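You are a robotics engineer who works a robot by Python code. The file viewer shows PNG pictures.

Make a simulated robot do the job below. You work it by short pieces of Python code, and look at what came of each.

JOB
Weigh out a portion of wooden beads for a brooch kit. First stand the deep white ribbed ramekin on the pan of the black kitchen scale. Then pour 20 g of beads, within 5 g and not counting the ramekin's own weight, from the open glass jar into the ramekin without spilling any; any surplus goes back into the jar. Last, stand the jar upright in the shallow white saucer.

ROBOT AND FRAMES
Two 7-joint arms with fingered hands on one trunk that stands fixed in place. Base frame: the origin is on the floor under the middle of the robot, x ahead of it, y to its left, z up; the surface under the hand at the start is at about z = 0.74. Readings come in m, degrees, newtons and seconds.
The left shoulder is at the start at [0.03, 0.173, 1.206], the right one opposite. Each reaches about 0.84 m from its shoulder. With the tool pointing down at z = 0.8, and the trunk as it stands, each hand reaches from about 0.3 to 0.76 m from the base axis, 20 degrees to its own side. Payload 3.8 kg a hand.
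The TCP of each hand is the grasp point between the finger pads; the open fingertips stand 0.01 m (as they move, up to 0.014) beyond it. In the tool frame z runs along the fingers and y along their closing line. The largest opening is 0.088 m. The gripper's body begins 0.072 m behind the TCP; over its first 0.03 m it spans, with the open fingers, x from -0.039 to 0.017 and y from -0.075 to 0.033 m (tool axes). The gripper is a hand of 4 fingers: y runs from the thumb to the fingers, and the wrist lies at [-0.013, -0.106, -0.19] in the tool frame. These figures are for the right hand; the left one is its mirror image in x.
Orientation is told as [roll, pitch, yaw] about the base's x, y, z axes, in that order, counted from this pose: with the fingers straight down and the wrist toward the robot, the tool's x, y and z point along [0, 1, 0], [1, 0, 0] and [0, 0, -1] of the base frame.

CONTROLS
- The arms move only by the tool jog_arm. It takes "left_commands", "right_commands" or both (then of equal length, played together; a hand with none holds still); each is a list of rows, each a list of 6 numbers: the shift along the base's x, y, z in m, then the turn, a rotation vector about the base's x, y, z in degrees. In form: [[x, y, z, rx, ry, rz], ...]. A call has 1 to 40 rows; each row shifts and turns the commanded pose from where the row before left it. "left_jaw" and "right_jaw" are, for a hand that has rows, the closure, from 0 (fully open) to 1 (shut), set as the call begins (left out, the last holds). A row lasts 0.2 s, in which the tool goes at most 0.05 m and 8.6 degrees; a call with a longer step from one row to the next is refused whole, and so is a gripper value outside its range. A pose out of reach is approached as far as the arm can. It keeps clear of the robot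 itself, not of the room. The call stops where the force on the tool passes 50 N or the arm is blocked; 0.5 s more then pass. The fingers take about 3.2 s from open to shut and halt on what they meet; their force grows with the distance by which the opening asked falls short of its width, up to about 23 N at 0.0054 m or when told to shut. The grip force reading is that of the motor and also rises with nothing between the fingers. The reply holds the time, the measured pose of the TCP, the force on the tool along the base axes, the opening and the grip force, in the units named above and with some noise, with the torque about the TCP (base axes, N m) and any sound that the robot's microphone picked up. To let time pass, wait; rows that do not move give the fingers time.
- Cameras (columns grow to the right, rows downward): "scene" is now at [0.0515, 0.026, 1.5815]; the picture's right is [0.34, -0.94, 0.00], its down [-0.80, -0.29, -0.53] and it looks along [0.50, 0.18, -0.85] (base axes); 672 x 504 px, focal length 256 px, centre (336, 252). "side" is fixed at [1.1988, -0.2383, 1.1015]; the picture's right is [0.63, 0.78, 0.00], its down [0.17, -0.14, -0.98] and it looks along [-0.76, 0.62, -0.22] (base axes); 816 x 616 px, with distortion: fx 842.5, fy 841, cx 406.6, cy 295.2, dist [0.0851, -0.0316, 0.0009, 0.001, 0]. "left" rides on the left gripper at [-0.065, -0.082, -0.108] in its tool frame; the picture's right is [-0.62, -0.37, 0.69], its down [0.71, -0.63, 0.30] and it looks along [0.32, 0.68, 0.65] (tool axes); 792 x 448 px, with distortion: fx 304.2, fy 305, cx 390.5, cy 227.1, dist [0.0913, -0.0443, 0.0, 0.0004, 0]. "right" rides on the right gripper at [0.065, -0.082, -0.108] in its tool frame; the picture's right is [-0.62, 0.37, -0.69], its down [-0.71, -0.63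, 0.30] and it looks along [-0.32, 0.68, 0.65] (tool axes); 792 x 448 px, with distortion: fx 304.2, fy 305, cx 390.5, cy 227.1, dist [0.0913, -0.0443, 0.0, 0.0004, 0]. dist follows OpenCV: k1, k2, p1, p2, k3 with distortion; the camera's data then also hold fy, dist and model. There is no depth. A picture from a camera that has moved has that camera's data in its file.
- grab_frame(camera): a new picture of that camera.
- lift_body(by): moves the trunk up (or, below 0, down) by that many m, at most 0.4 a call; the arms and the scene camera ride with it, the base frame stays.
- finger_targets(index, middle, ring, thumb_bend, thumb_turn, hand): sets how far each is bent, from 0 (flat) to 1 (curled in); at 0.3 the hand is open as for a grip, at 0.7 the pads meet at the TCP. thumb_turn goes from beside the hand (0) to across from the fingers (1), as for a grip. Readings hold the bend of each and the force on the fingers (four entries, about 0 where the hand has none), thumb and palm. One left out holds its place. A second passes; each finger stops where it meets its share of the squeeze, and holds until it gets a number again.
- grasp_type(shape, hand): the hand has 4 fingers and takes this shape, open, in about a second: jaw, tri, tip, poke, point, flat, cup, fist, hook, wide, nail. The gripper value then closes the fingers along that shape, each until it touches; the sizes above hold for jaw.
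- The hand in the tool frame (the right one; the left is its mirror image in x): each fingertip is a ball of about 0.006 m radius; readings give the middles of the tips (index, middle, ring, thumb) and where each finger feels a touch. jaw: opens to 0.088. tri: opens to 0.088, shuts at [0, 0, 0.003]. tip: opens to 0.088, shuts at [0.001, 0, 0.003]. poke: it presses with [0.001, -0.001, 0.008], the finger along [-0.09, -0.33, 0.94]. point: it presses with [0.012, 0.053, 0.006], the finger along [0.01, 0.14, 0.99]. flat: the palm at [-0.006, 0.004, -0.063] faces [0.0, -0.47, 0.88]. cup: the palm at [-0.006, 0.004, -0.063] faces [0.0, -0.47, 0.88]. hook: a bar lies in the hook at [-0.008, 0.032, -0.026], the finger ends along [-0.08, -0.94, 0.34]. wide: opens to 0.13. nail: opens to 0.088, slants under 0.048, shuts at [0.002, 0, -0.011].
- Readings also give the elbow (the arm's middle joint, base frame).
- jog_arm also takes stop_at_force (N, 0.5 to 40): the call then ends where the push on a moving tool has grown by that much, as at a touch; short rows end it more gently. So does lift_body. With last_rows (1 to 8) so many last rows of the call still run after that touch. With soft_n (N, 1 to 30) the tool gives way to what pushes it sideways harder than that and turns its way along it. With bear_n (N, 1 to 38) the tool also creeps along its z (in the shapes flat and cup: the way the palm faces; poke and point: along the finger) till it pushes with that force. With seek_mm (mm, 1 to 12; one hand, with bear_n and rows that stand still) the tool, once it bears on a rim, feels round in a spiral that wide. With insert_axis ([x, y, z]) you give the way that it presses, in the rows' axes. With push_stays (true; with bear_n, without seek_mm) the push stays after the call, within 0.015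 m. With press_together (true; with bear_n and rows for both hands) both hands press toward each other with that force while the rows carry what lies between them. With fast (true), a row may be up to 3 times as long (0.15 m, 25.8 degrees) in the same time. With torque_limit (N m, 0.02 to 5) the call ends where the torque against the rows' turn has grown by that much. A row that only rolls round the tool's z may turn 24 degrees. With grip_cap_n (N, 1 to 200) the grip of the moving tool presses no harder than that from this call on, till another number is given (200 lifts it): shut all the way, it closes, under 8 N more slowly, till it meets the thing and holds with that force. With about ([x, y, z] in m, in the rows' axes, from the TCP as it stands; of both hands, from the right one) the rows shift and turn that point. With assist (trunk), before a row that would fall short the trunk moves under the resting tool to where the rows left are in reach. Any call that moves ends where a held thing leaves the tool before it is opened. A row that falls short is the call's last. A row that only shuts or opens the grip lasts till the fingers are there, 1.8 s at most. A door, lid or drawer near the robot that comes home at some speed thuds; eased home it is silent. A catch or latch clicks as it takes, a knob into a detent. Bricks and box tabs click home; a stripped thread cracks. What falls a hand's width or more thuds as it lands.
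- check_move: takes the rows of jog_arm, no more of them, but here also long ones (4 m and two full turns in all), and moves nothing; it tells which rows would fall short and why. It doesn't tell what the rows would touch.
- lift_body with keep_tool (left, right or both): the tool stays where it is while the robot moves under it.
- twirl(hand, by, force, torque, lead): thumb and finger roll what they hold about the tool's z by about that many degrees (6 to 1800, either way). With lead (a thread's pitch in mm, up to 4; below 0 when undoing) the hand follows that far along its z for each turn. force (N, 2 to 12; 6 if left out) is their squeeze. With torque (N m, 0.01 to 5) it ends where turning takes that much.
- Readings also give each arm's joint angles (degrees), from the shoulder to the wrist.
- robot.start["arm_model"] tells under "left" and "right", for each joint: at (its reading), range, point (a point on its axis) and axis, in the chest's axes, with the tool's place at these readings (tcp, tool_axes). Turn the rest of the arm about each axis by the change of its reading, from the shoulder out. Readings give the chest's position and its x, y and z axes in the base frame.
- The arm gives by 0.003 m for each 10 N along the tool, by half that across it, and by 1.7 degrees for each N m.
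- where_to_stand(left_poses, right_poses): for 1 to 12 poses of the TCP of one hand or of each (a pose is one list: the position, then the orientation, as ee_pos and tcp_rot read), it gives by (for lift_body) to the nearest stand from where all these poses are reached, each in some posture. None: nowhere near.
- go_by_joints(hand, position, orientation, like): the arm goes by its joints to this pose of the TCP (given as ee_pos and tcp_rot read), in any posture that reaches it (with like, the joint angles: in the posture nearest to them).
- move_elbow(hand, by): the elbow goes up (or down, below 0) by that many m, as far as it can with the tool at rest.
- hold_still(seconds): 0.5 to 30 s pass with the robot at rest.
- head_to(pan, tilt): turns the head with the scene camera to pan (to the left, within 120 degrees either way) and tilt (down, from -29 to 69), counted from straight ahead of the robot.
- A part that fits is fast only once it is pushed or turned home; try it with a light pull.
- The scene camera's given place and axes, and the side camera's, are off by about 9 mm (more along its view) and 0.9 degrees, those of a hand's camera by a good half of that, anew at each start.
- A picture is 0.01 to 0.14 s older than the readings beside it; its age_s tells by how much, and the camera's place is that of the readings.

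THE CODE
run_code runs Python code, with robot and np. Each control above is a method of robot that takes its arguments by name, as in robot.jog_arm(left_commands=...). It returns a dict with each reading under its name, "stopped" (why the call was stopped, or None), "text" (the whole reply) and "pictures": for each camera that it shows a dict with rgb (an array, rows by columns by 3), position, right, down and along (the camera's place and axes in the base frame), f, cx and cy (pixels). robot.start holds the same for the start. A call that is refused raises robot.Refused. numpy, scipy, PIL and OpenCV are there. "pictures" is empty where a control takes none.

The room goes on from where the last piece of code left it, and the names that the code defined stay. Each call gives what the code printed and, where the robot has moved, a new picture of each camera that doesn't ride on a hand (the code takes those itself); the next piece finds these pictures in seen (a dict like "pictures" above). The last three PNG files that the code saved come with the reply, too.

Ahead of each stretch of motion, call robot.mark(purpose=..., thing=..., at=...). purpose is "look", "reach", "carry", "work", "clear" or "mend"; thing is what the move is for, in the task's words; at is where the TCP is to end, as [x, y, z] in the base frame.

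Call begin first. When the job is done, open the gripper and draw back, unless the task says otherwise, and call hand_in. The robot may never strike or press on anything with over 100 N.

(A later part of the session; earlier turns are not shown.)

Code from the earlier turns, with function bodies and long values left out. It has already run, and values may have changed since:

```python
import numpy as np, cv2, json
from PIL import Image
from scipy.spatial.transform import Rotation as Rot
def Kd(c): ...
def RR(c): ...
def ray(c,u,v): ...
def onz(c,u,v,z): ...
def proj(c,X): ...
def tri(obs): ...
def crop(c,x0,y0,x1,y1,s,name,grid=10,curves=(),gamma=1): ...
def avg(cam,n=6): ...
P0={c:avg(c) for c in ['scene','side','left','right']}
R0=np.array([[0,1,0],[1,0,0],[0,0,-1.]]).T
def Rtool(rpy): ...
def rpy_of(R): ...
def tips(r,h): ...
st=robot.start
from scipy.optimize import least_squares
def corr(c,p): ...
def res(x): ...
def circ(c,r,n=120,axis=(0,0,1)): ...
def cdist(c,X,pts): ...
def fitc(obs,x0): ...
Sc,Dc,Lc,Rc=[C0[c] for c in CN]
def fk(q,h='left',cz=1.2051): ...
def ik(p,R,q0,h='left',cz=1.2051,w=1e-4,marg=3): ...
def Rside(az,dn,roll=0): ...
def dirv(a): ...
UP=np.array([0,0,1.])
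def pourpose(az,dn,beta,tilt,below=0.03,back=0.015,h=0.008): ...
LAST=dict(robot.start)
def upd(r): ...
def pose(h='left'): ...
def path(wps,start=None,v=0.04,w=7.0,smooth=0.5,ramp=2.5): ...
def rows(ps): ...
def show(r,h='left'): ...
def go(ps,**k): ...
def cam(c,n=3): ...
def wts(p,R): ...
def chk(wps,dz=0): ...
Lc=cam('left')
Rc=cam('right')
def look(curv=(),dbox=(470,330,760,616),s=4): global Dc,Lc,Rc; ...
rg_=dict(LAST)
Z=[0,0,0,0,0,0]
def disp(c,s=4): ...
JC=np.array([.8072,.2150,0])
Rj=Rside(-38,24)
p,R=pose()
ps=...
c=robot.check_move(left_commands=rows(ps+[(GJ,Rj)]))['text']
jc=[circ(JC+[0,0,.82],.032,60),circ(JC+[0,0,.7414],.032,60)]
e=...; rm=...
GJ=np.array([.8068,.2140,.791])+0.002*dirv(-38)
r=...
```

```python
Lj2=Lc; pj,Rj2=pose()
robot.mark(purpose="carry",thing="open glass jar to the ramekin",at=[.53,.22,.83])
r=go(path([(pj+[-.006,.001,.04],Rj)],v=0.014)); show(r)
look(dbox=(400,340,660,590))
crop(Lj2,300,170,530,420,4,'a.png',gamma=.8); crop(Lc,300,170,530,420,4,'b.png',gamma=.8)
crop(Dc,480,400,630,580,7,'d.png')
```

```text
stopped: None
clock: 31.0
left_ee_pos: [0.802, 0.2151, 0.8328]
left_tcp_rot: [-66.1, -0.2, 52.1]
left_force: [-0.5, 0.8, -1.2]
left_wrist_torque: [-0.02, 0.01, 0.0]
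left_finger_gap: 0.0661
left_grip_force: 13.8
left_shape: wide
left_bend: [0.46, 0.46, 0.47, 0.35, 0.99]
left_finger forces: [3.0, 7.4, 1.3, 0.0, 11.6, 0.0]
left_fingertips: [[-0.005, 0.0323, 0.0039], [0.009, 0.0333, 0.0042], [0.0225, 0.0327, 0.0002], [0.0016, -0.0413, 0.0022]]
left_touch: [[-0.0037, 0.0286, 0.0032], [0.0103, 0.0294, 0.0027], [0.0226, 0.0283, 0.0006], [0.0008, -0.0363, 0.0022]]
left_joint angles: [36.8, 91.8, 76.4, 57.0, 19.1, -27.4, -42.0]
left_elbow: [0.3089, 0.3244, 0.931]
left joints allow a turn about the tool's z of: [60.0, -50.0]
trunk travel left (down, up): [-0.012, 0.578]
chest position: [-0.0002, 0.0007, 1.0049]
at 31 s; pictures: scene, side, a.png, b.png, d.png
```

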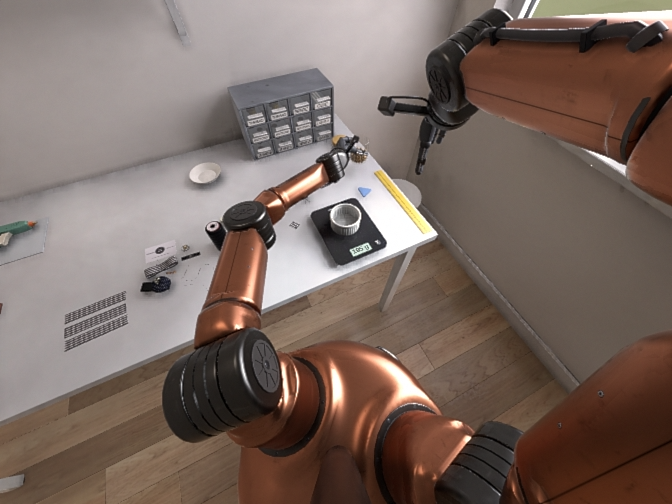

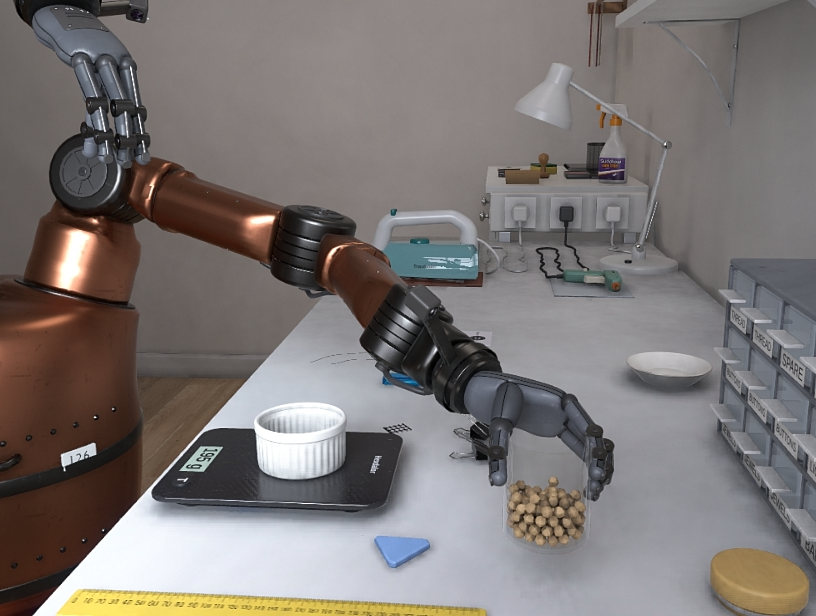

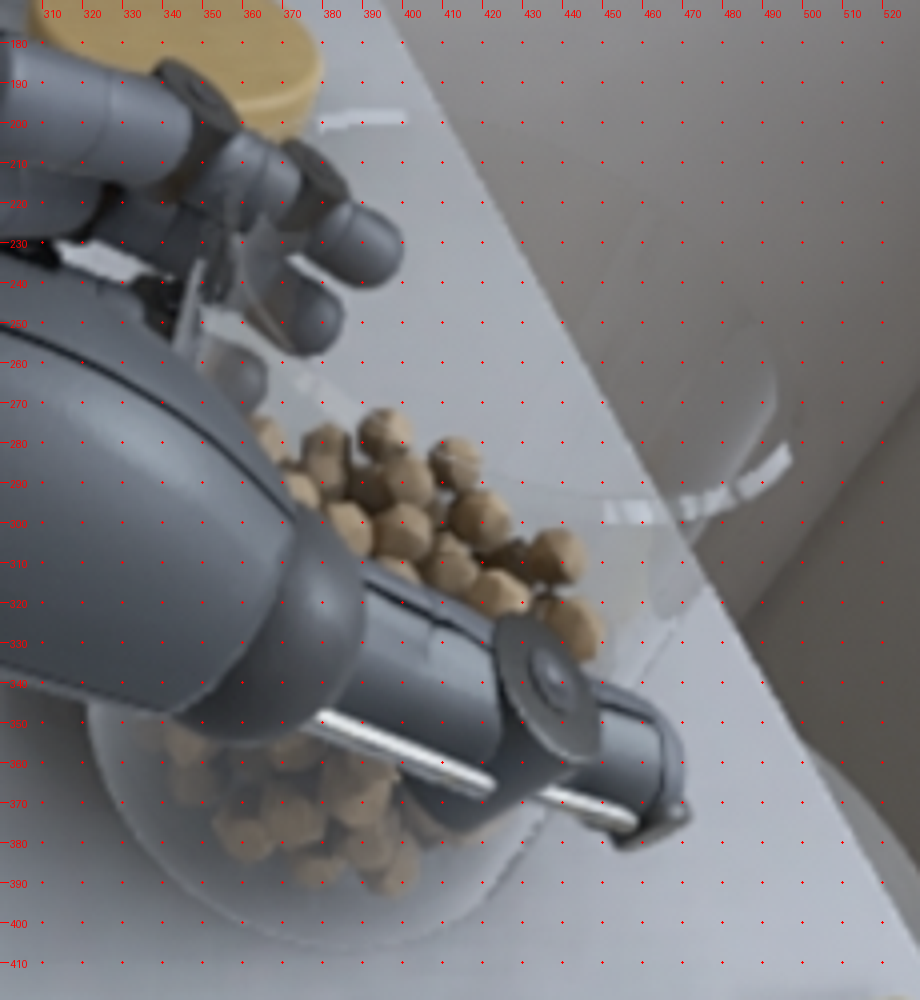

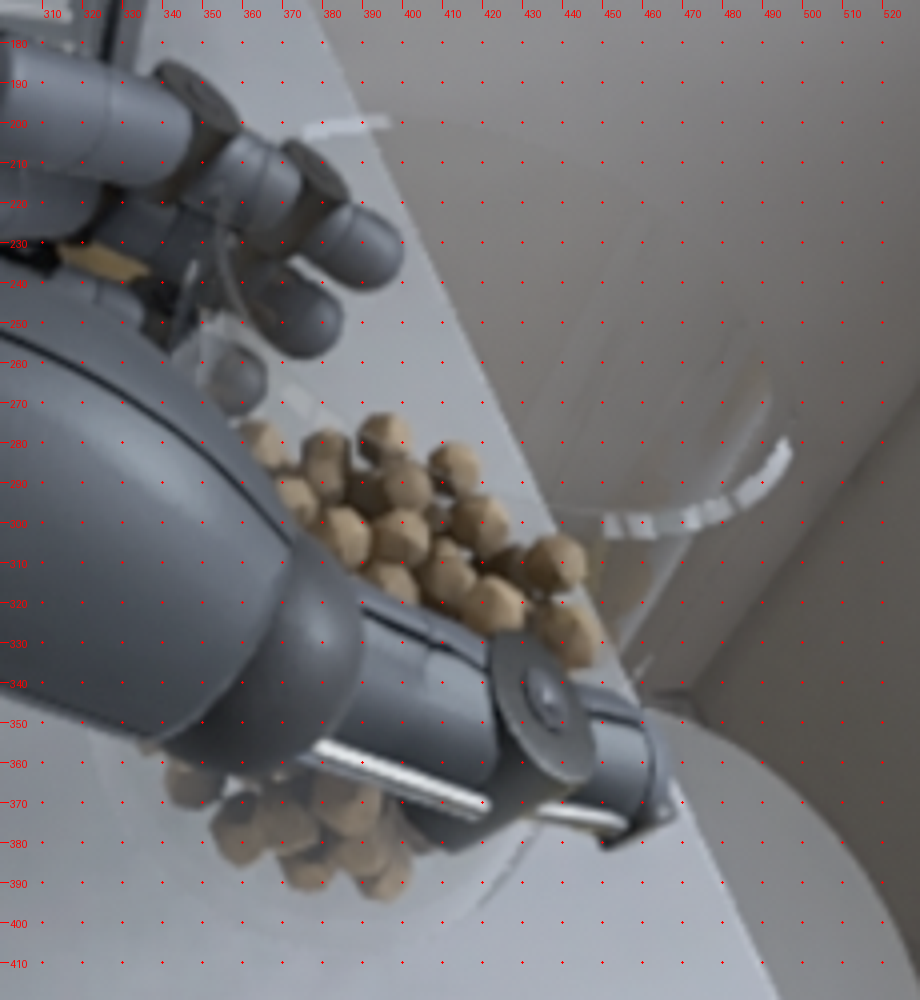

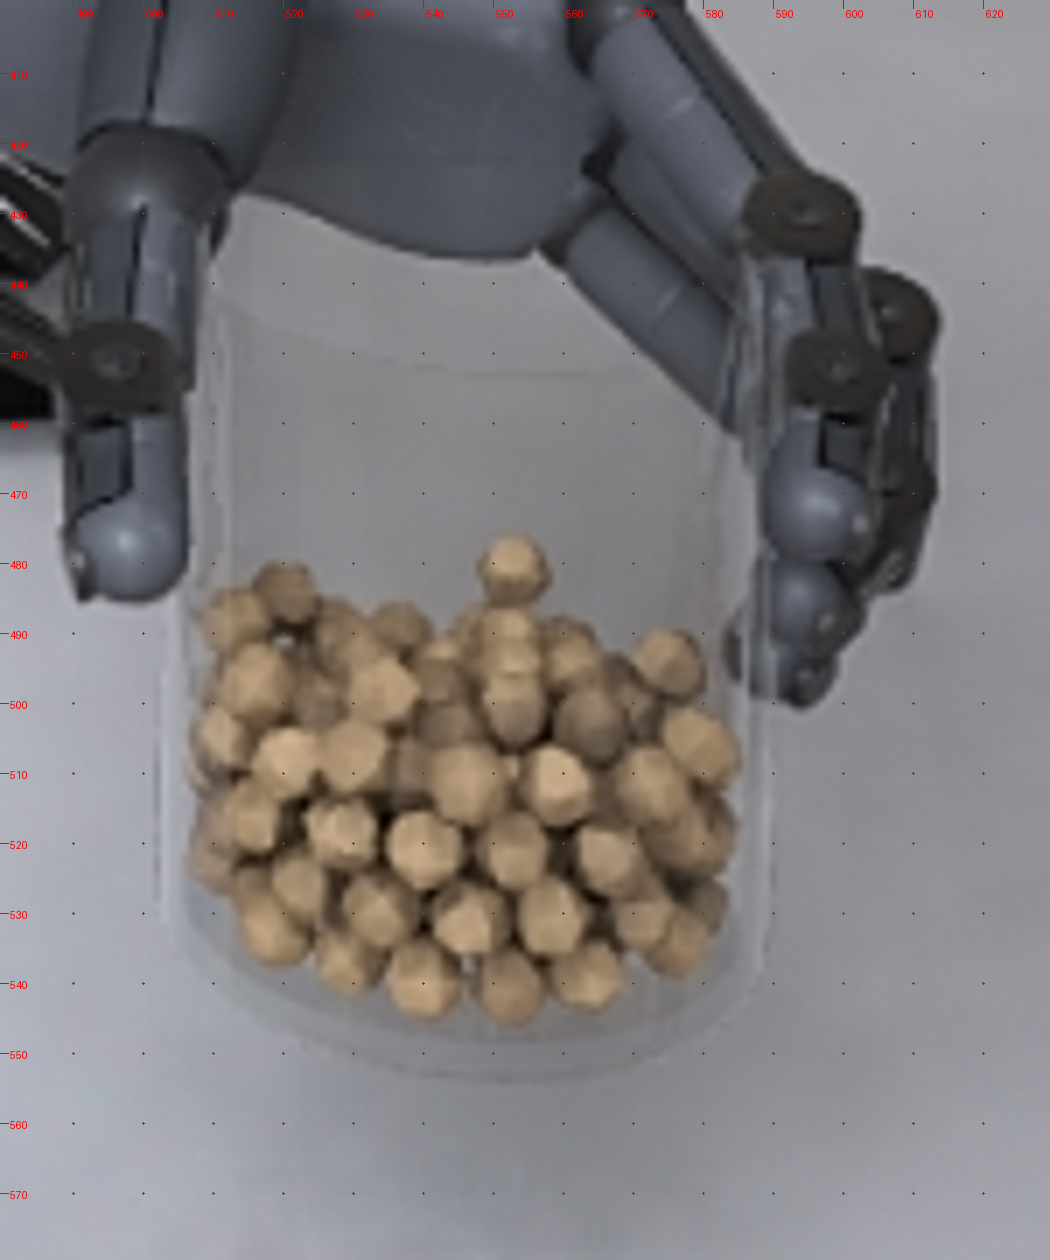

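```python
JH=.0786; JR=.0322
DZ=np.array([0,0,.0015])  # side/right camera world is this much above the arm's readings
def jres(x):
    a=np.array([x[3],x[4],1]);a/=np.linalg.norm(a); top=x[:3]; bot=top-JH*a
    return np.r_[cdist(Lc,circ(top,JR-.0005,axis=a),[(378,202),(394,200),(452,300.5),(470,300),(485,294.5),(495,283),(375,271),(354,238)]),
      cdist(Lc,circ(bot,JR,axis=a),[(323,360),(340,388),(365,403),(390,406.5),(410,402)]),
      cdist(Dc,circ(top+DZ,JR,axis=a),[(515,444),(530,450),(553,453),(570,452),(584,447),(507.5,437)]),
      cdist(Dc,circ(bot+DZ,JR,axis=a),[(502.5,531),(512,543.5),(530,551.5),(552,554.3),(575,551),(588,539)])]
s=least_squares(jres,[.80,.213,.86,0,0],x_scale=.01); print(s.x,np.sqrt(np.mean(s.fun**2)))
p,R=pose()
a=np.array([s.x[3],s.x[4],1]);a/=np.linalg.norm(a)
JT=R.T@(s.x[:3]-p); JA=R.T@a; print('rim centre rel',s.x[:3]-p,JT,JA)
def jarc(p,R,n=60,dz=0): return [circ(p+R@JT+dz,JR,n,R@JA),circ(p+R@(JT-JH*JA)+dz,JR,n,R@JA)]
def Rup(az):
    R=Rside(az,24); a=R@JA; return Rot.from_rotvec(np.cross(a,UP)).as_matrix()@R
RC=np.array([.520,.168,.8045])  # top of rim, in arm readings
def lippose(az,beta,tilt,back,h):
    u=dirv(az-beta); Rt=Rot.from_rotvec(np.cross(UP,u)*np.radians(tilt)).as_matrix(); R=Rup(az)
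    lip=RC-u*back+UP*h
    return lip-Rt@(R@JT+u*JR),Rt@R
HS=[([-.005,.033,.004],.007),([.009,.033,.004],.007),([.0225,.033,0],.007),([.001,-.041,.003],.008),([0,-.042,-.018],.01),([0,-.037,-.047],.012),([0,-.034,-.07],.015),([-.065,-.085,-.112],.025),([.013,-.06,-.13],.036),([.013,-.106,-.19],.048)]
def clear(p,R):
    rim=circ(RC-[0,0,.002],.043,180); q=(rim-p)@R-JT; ax=q@JA; rad=np.linalg.norm(q-np.outer(ax,JA),axis=1)
    dj=np.hypot(np.maximum(rad-JR,0),np.maximum(np.maximum(ax,-JH-ax),0)).min()-.002
    dh=min(np.linalg.norm(rim-(p+R@c),axis=1).min()-rr-.002 for c,rr in HS)
    low=min([(p+R@c)[2]-rr for c,rr in HS]); lj=np.vstack(jarc(p,R))[:,2].min()
    return np.array([dj,dh,low,lj])
AZ,BE=-78,18
for t in [45,55,60,70,80,90,100,110]:
    h=.004+max(0,.031/np.tan(np.radians(t)))
    pp,RRr=lippose(AZ,BE,t,.014,h); print(t,round(h,4),pp,clear(pp,RRr),'wrist',pp+RRr@[.013,-.106,-.19])
crop(Lc,300,170,530,420,4,'b.png',gamma=.8,grid=0,curves=jarc(p,R))
```

```text
[ 0.798   0.213   0.8593 -0.0131  0.0039] 1.0423559233881639
rim centre rel [-0.004  -0.0021  0.0265] [-0.0235 -0.004  -0.0125] [-0.909  -0.0015 -0.4168]
45 0.035 [0.53   0.2226 0.8433] [0.0037 0.0223 0.8233 0.7839] wrist [0.3802 0.2875 0.9877]
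55 0.0257 [0.5299 0.2213 0.8412] [0.0041 0.0195 0.8198 0.7851] wrist [0.3774 0.2606 0.9919]
60 0.0219 [0.5298 0.2202 0.8408] [0.0042 0.0188 0.8189 0.7871] wrist [0.3759 0.2463 0.9929]
70 0.0153 [0.5295 0.2171 0.8407] [0.0043 0.0178 0.818  0.7929] wrist [0.3728 0.2168 0.9923]
80 0.0095 [0.529  0.213  0.8408] [0.0043 0.017  0.8178 0.8003] wrist [0.3696 0.1867 0.9872]
90 0.004 [0.5285 0.2079 0.8405] [0.004  0.0158 0.8176 0.8085] wrist [0.3665 0.157  0.9771]
100 0.004 [0.5279 0.202  0.8446] [0.0089 0.0192 0.8223 0.8085] wrist [0.3635 0.1285 0.9675]
110 0.004 [0.5272 0.1954 0.8476] [0.0136 0.0224 0.8263 0.8085] wrist [0.3607 0.1021 0.953 ]
at 31 s; pictures: b.png
```

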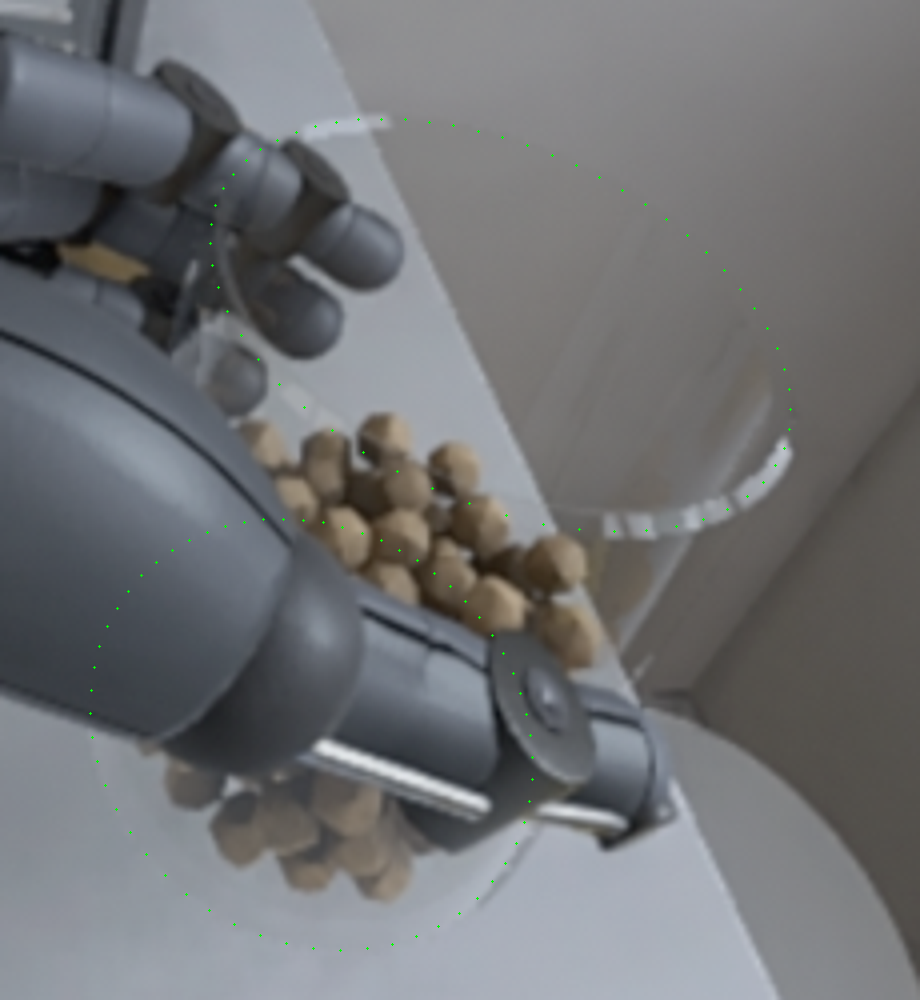

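```python
def hh(t,cl=.004,back=.014): return cl/np.sin(np.radians(min(t,90)))+max(0,(.044-back)/np.tan(np.radians(t)))
ps=path([([.70,.245,.865],Rup(-52)),lippose(AZ+4,BE,25,.035,.065),lippose(AZ,BE,45,.014,hh(45,.009))],v=.026,w=5.5,smooth=.8,ramp=3.5)
for pp,RRr in ps: print(pp,clear(pp,RRr),round(np.degrees(np.arccos((RRr@JA)[2])),1))
arc=[lippose(AZ,BE,t,.014,hh(t)) for t in range(55,116,10)]
print(robot.check_move(left_commands=rows(ps+arc))['text'])
```

```text
[0.802  0.2151 0.8328] [0.2051 0.0636 0.8053 0.7803] 0.8
[0.8005 0.2155 0.8333] [0.2037 0.0639 0.8058 0.7807] 0.8
[0.7917 0.2181 0.8361] [0.1954 0.0663 0.8086 0.7836] 0.7
[0.7736 0.2234 0.8418] [0.1786 0.0731 0.8143 0.7894] 0.6
[0.7512 0.23   0.8488] [0.1582 0.0845 0.8214 0.7965] 0.4
[0.7286 0.2364 0.8558] [0.1382 0.0986 0.8283 0.8036] 0.2
[0.7056 0.2417 0.8613] [0.1187 0.1067 0.8342 0.8088] 0.7
[0.6819 0.2442 0.8637] [0.0987 0.1025 0.8374 0.81  ] 2.9
[0.6575 0.2445 0.8635] [0.0788 0.0831 0.8386 0.8082] 6.2
[0.633  0.2442 0.8627] [0.0603 0.0659 0.8392 0.8059] 9.7
[0.6084 0.2439 0.8618] [0.0441 0.0532 0.8398 0.8037] 13.3
[0.5839 0.2436 0.8609] [0.0311 0.0458 0.8404 0.8018] 16.8
[0.5599 0.2433 0.8601] [0.0225 0.043  0.8409 0.8001] 20.4
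[0.5399 0.2421 0.859 ] [0.0189 0.0428 0.8413 0.7984] 24.2
[0.53   0.239  0.8575] [0.0173 0.0418 0.8404 0.7965] 28.6
[0.5284 0.2342 0.8556] [0.0151 0.0383 0.8375 0.7945] 33.6
[0.529  0.2291 0.8536] [0.0125 0.0342 0.8346 0.793 ] 38.6
[0.5297 0.225  0.852 ] [0.0104 0.0311 0.8323 0.792 ] 42.7
[0.53   0.2229 0.8512] [0.0093 0.0296 0.8312 0.7917] 44.7
[0.53   0.2226 0.8511] [0.0091 0.0293 0.8311 0.7917] 45.0
every row is in reach
left fingertips at the last pose, as now bent (base frame): [[0.558, 0.185, 0.85], [0.558, 0.194, 0.861], [0.554, 0.201, 0.873], [0.489, 0.205, 0.834]]
at 31 s; pictures: scene, side
```

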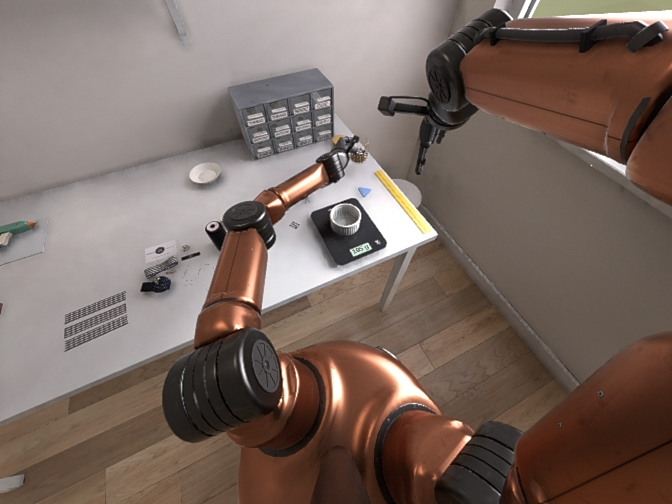

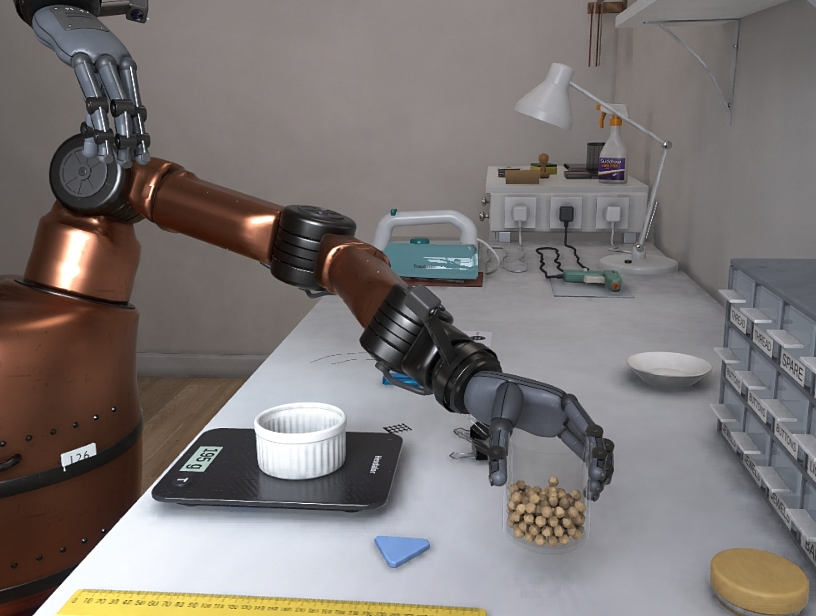

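```python
robot.mark(purpose="carry",thing="open glass jar to the ramekin",at=[float(x) for x in ps[-1][0]])
r=go(ps); show(r); CMD=ps[-1]
def plook(ov=True):
    global Lc,Dc,Rc
    Lc=cam('left');Dc=cam('side');Rc=cam('right'); p,R=pose()
    u=dirv(AZ-BE); a=R@JA; d=-(UP-a*a[2]); d/=np.linalg.norm(d); lip=p+R@JT+JR*d-RC
    print('tilt',round(np.degrees(np.arccos(a[2])),1),'lip along/side/up',np.round([lip@u,lip@np.cross(UP,u),lip[2]],4),'clear',clear(p,R))
    cv=(jarc(p,R,40)+[circ(RC-[0,0,.002],.045,40)]) if ov else []
    A=crop(Lc,320,148,650,448,3,'/tmp/x.jpg',grid=0,curves=cv,gamma=.85)
    B=crop(Dc,230,340,400,490,6,'/tmp/x.jpg',grid=0,curves=[c+DZ for c in cv])
    Cc=crop(Rc,0,90,200,360,3,'/tmp/x.jpg',grid=0,curves=[c+DZ for c in cv])
    im=Image.new('RGB',(1620,900)); im.paste(B,(0,0)); im.paste(Cc,(1020,0)); im.paste(Image.fromarray(np.hstack([disp(Dc,3),disp(Rc,3)])),(1020,801))
    A.save('l.png'); im.save('d.png')
plook()
```

```text
stopped: None
clock: 35.1
left_ee_pos: [0.529, 0.2237, 0.848]
left_tcp_rot: [-21.9, -12.2, 7.1]
left_force: [-1.1, 0.4, -2.9]
left_wrist_torque: [-0.03, -0.06, 0.01]
left_finger_gap: 0.0653
left_grip_force: 14.0
left_shape: wide
left_bend: [0.46, 0.46, 0.47, 0.35, 0.99]
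left_finger forces: [2.7, 7.3, 0.6, 0.0, 10.8, 0.0]
left_fingertips: [[-0.005, 0.0323, 0.0039], [0.0092, 0.0322, 0.0042], [0.0236, 0.0314, -0.0004], [-0.0004, -0.0409, 0.0033]]
left_touch: [[-0.0052, 0.0286, 0.0033], [0.0099, 0.0282, 0.0034], [0.0225, 0.0275, 0.0024], [-0.001, -0.0347, -0.0137]]
left_joint angles: [61.7, 42.7, 55.8, 121.0, 33.3, -22.1, -64.1]
left_elbow: [0.1679, 0.4302, 1.149]
left joints allow a turn about the tool's z of: [200.0, -350.0]
trunk travel left (down, up): [-0.012, 0.578]
chest position: [-0.0004, 0.0006, 1.0049]
tilt 44.8 lip along/side/up [-0.015  -0.0008  0.0398] clear [0.0076 0.0273 0.8283 0.7886]
at 35 s; pictures: scene, side, l.png, d.png
```

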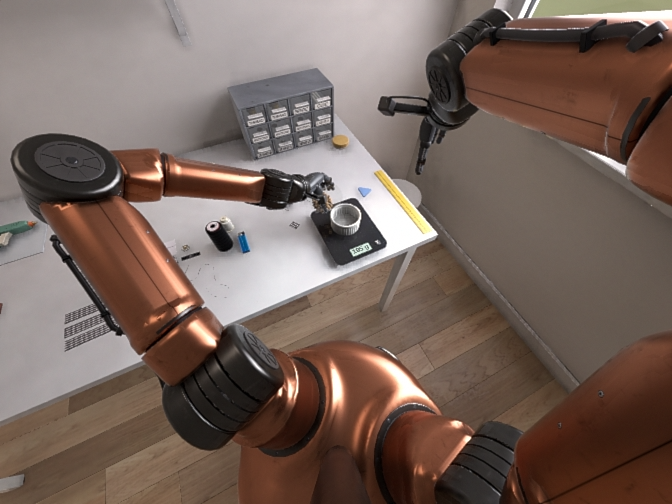

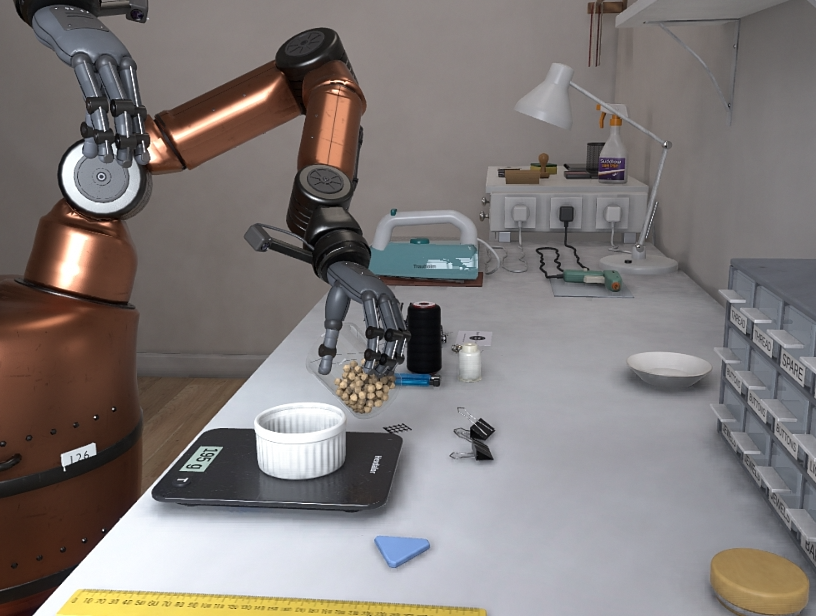

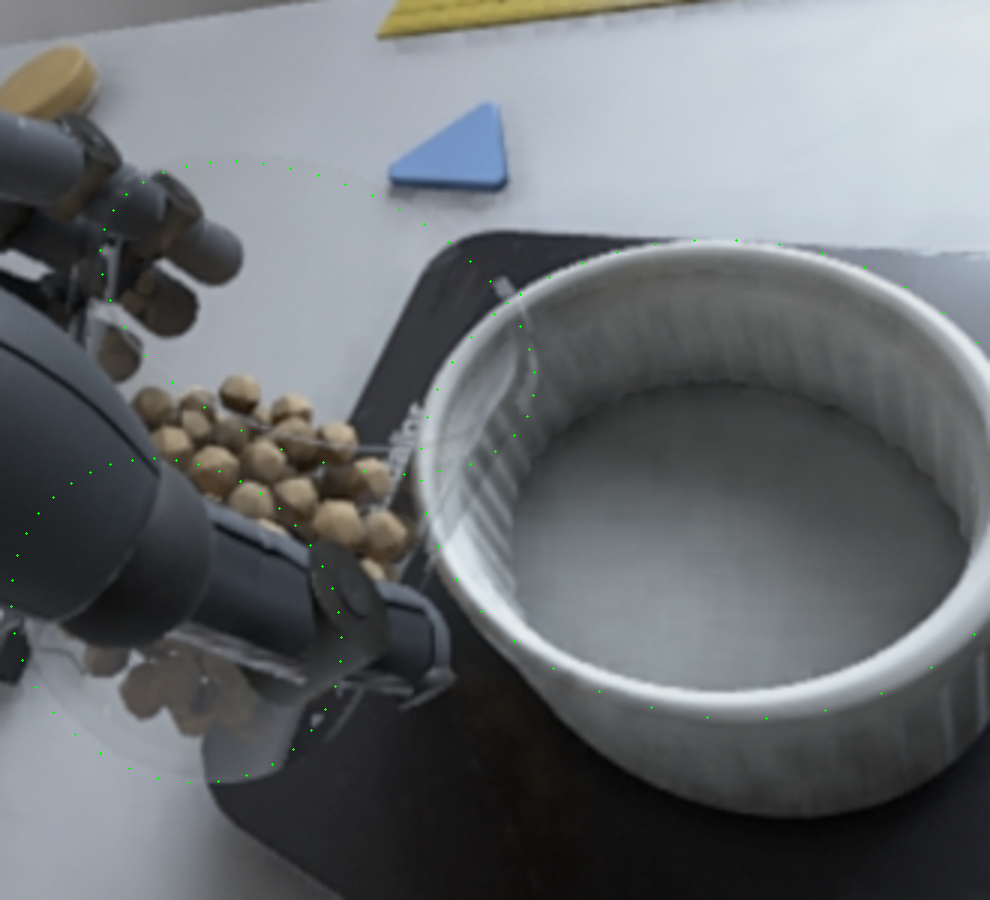

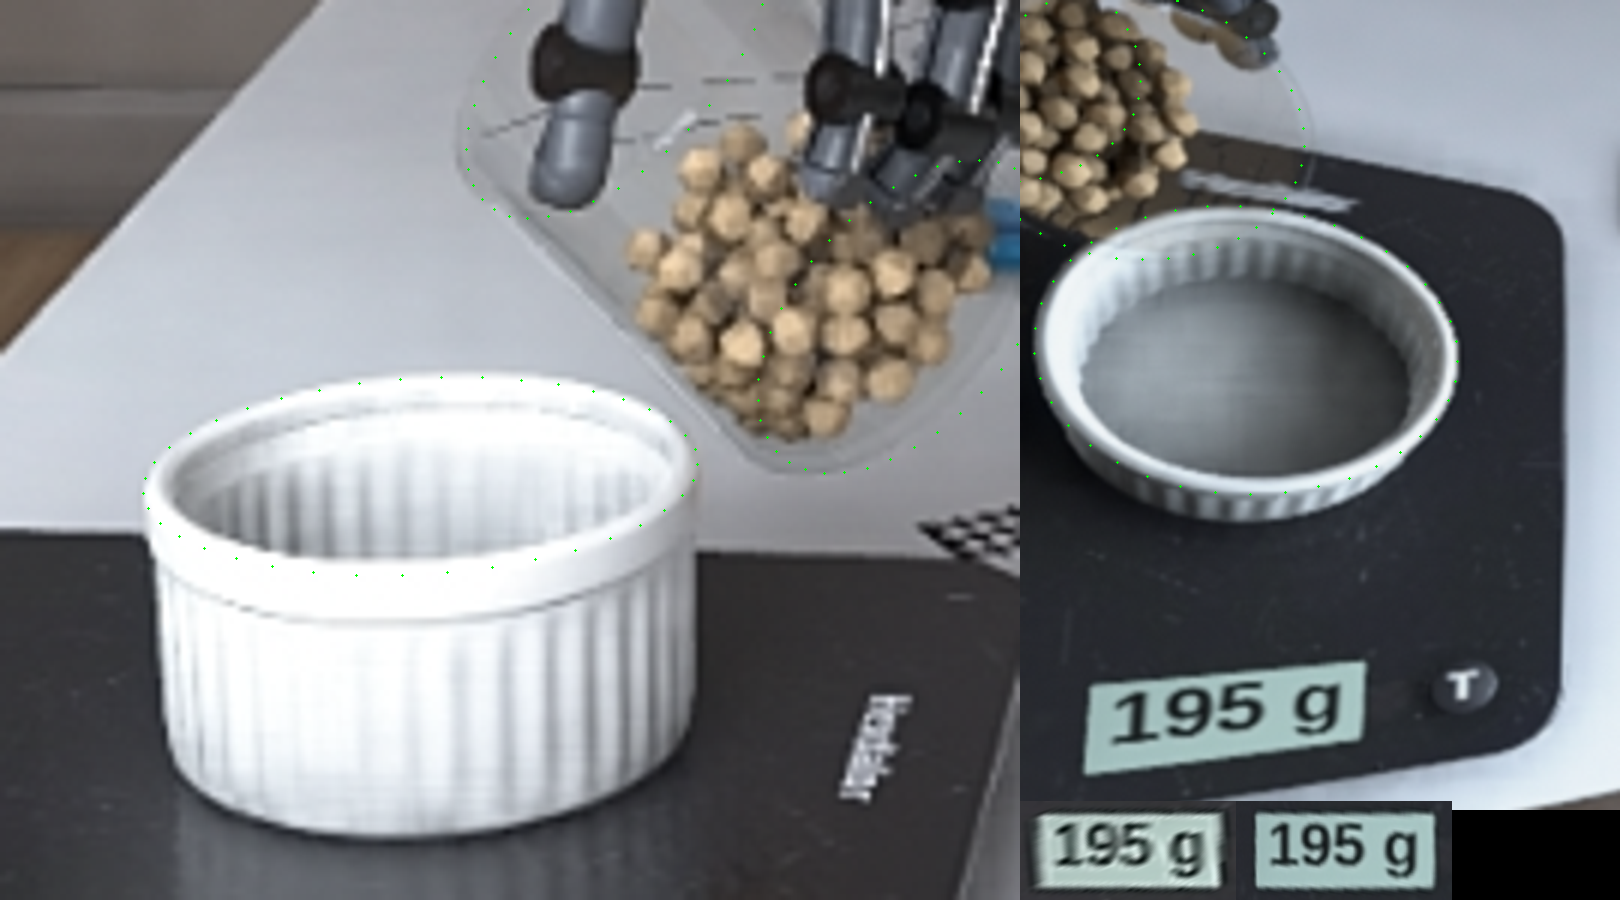

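```python
g=robot.grab_frame(camera='left'); print(g['text'][:300]); 
print('cam-based tcp',Lc['position'], g['pictures']['left']['position']-pose()[1]@(R0.T@(P0['left']['position']-np.array(st['left_ee_pos']))))
TILT=45; CL=.009; BACK=.014
def tilt_to(t1,rate,cl=None,back=None,wait=0):
    global TILT,CL,BACK
    cl=CL if cl is None else cl; back=BACK if back is None else back
    n=max(1,int(np.ceil(abs(t1-TILT)/rate-1e-6))); s=np.linspace(0,1,n+1)
    if n>=5: s=.5*s+.5*(.5-.5*np.cos(np.pi*s))
    ps=[]
    for k in s:
        t=TILT+(t1-TILT)*k; b=BACK+(back-BACK)*k
        ps.append(lippose(AZ,BE,t,b,hh(t,CL+(cl-CL)*k,b)))
    r=upd(robot.jog_arm(left_commands=rows(ps)+[Z]*wait)); TILT,CL,BACK=t1,cl,back
    print('t',r['clock'],'stopped',r['stopped'],'err',np.array(r['left_ee_pos'])-ps[-1][0],r['left_finger forces'],[l for l in r['text'].split('\n') if 'sound' in l or 'hear' in l])
    return r
robot.mark(purpose="work",thing="pour wooden beads from the jar into the ramekin",at=[.529,.21,.841])
tilt_to(60,1.7,cl=.006,back=.016); plook()
```

```text
taken
cam-based tcp [0.4231 0.1944 0.9546] [0.5273 0.2243 0.85  ]
t 37.4 stopped None err [-0.0015  0.0005 -0.0009] [3.4, 7.9, 0.6, 0.1, 12.3, 0.0] []
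tilt 59.9 lip along/side/up [-0.0163 -0.0013  0.0223] clear [0.0056 0.0206 0.8193 0.7874]
at 38 s; pictures: scene, side, l.png, d.png
```

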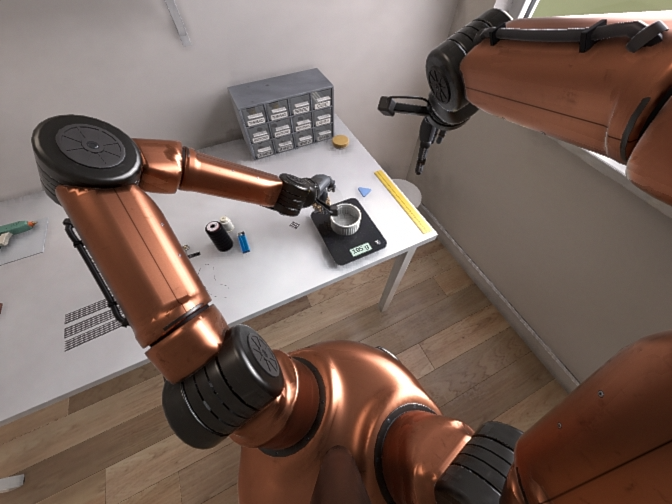

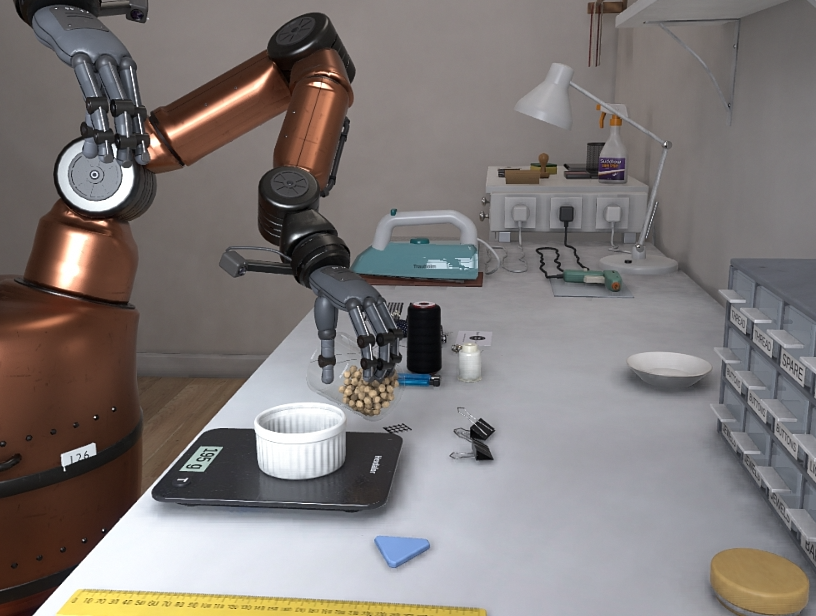

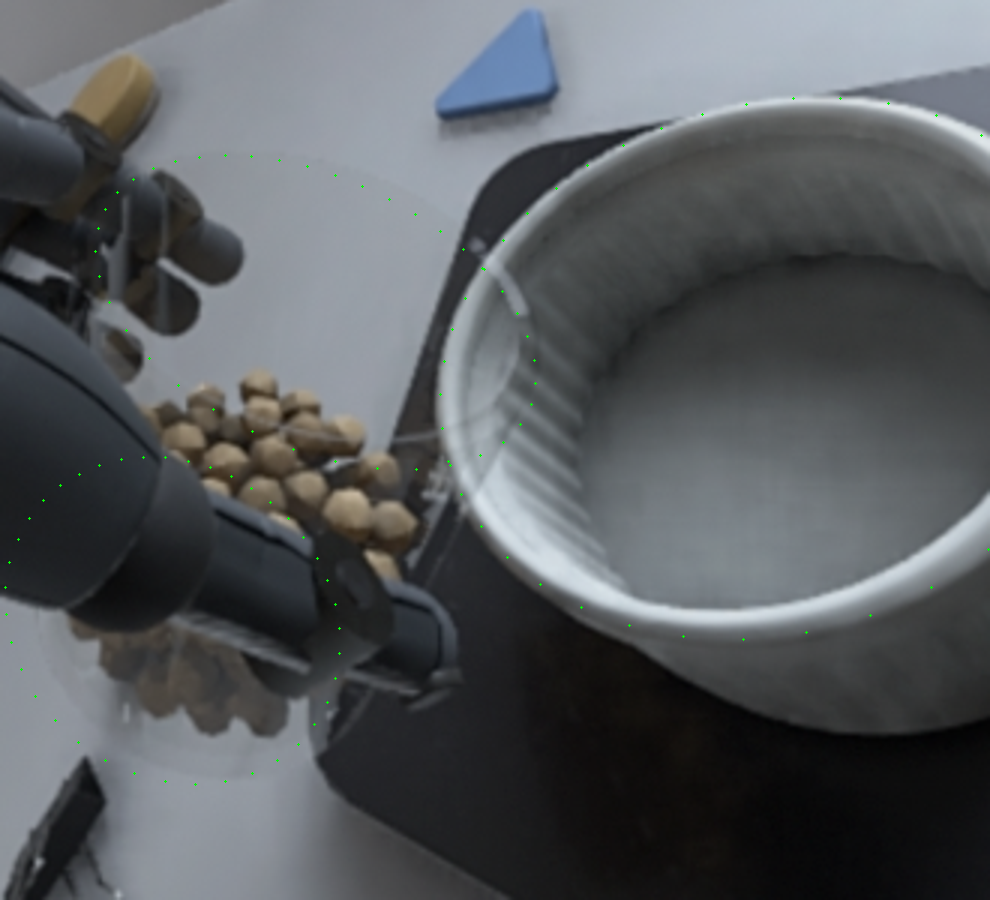

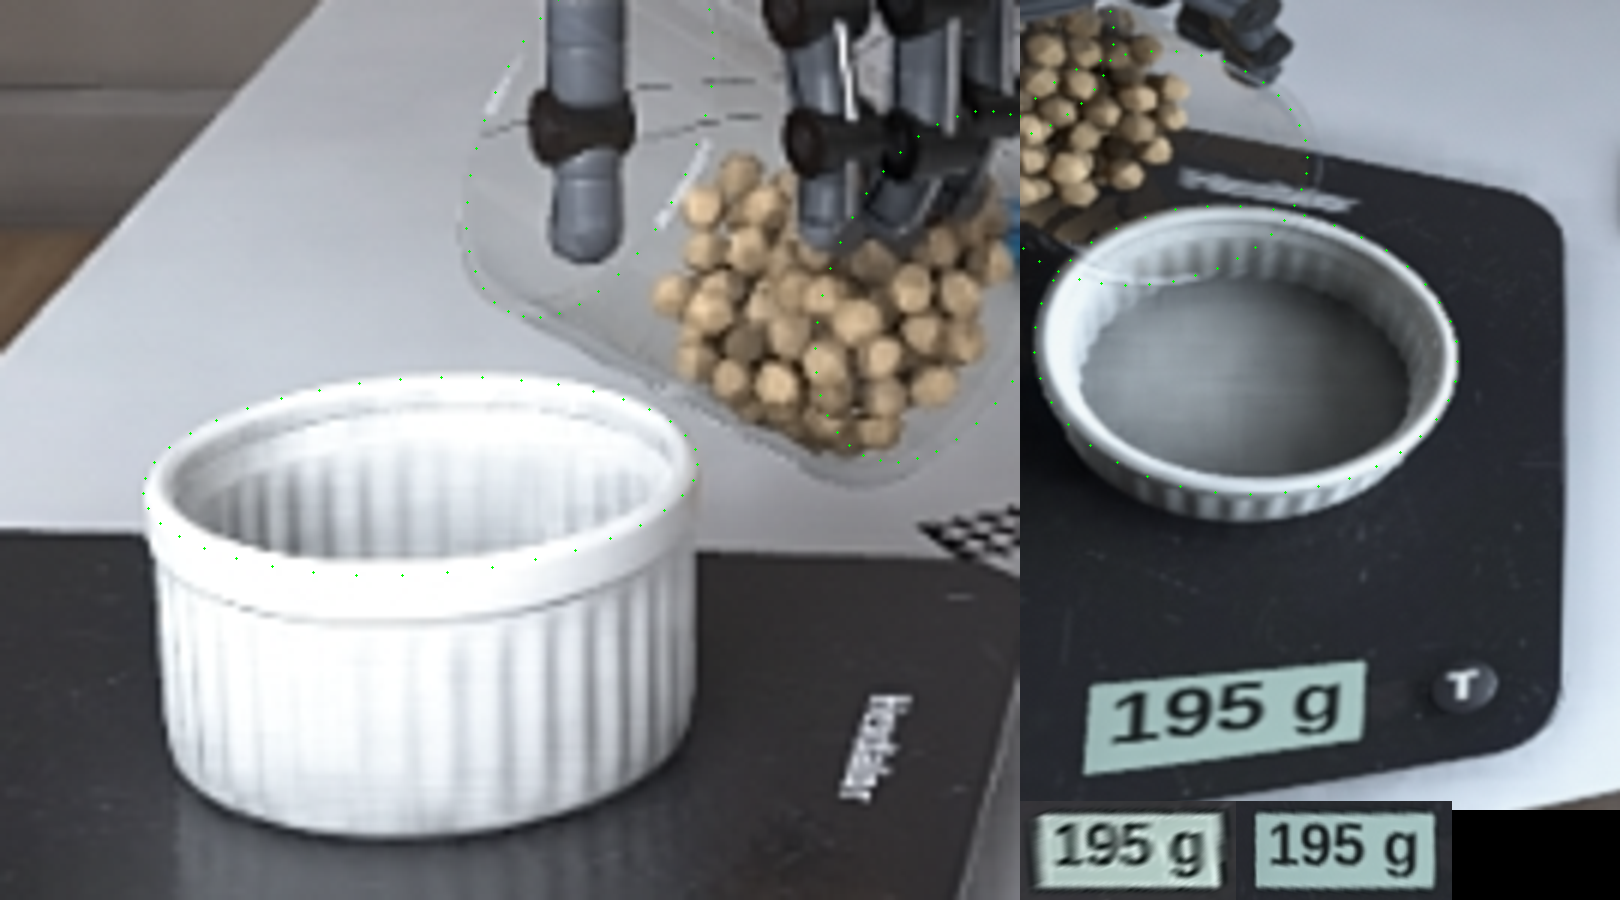

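```python
Lc=cam('left',6);Dc=cam('side',6);Rc=cam('right',6)
def enh(c):
    c=dict(c); a=c['rgb'].astype(float); b=cv2.GaussianBlur(a,(0,0),5); c['rgb']=np.clip(a+1.5*np.clip(a-b,-15,15),0,255).astype(np.uint8); return c
crop(enh(Dc),295,320,415,430,10,'a.png'); crop(enh(Lc),310,180,520,420,5,'b.png',gamma=.8); crop(enh(Rc),0,70,130,200,8,'c.png')
```

```text
at 38 s; pictures: a.png, b.png, c.png
```

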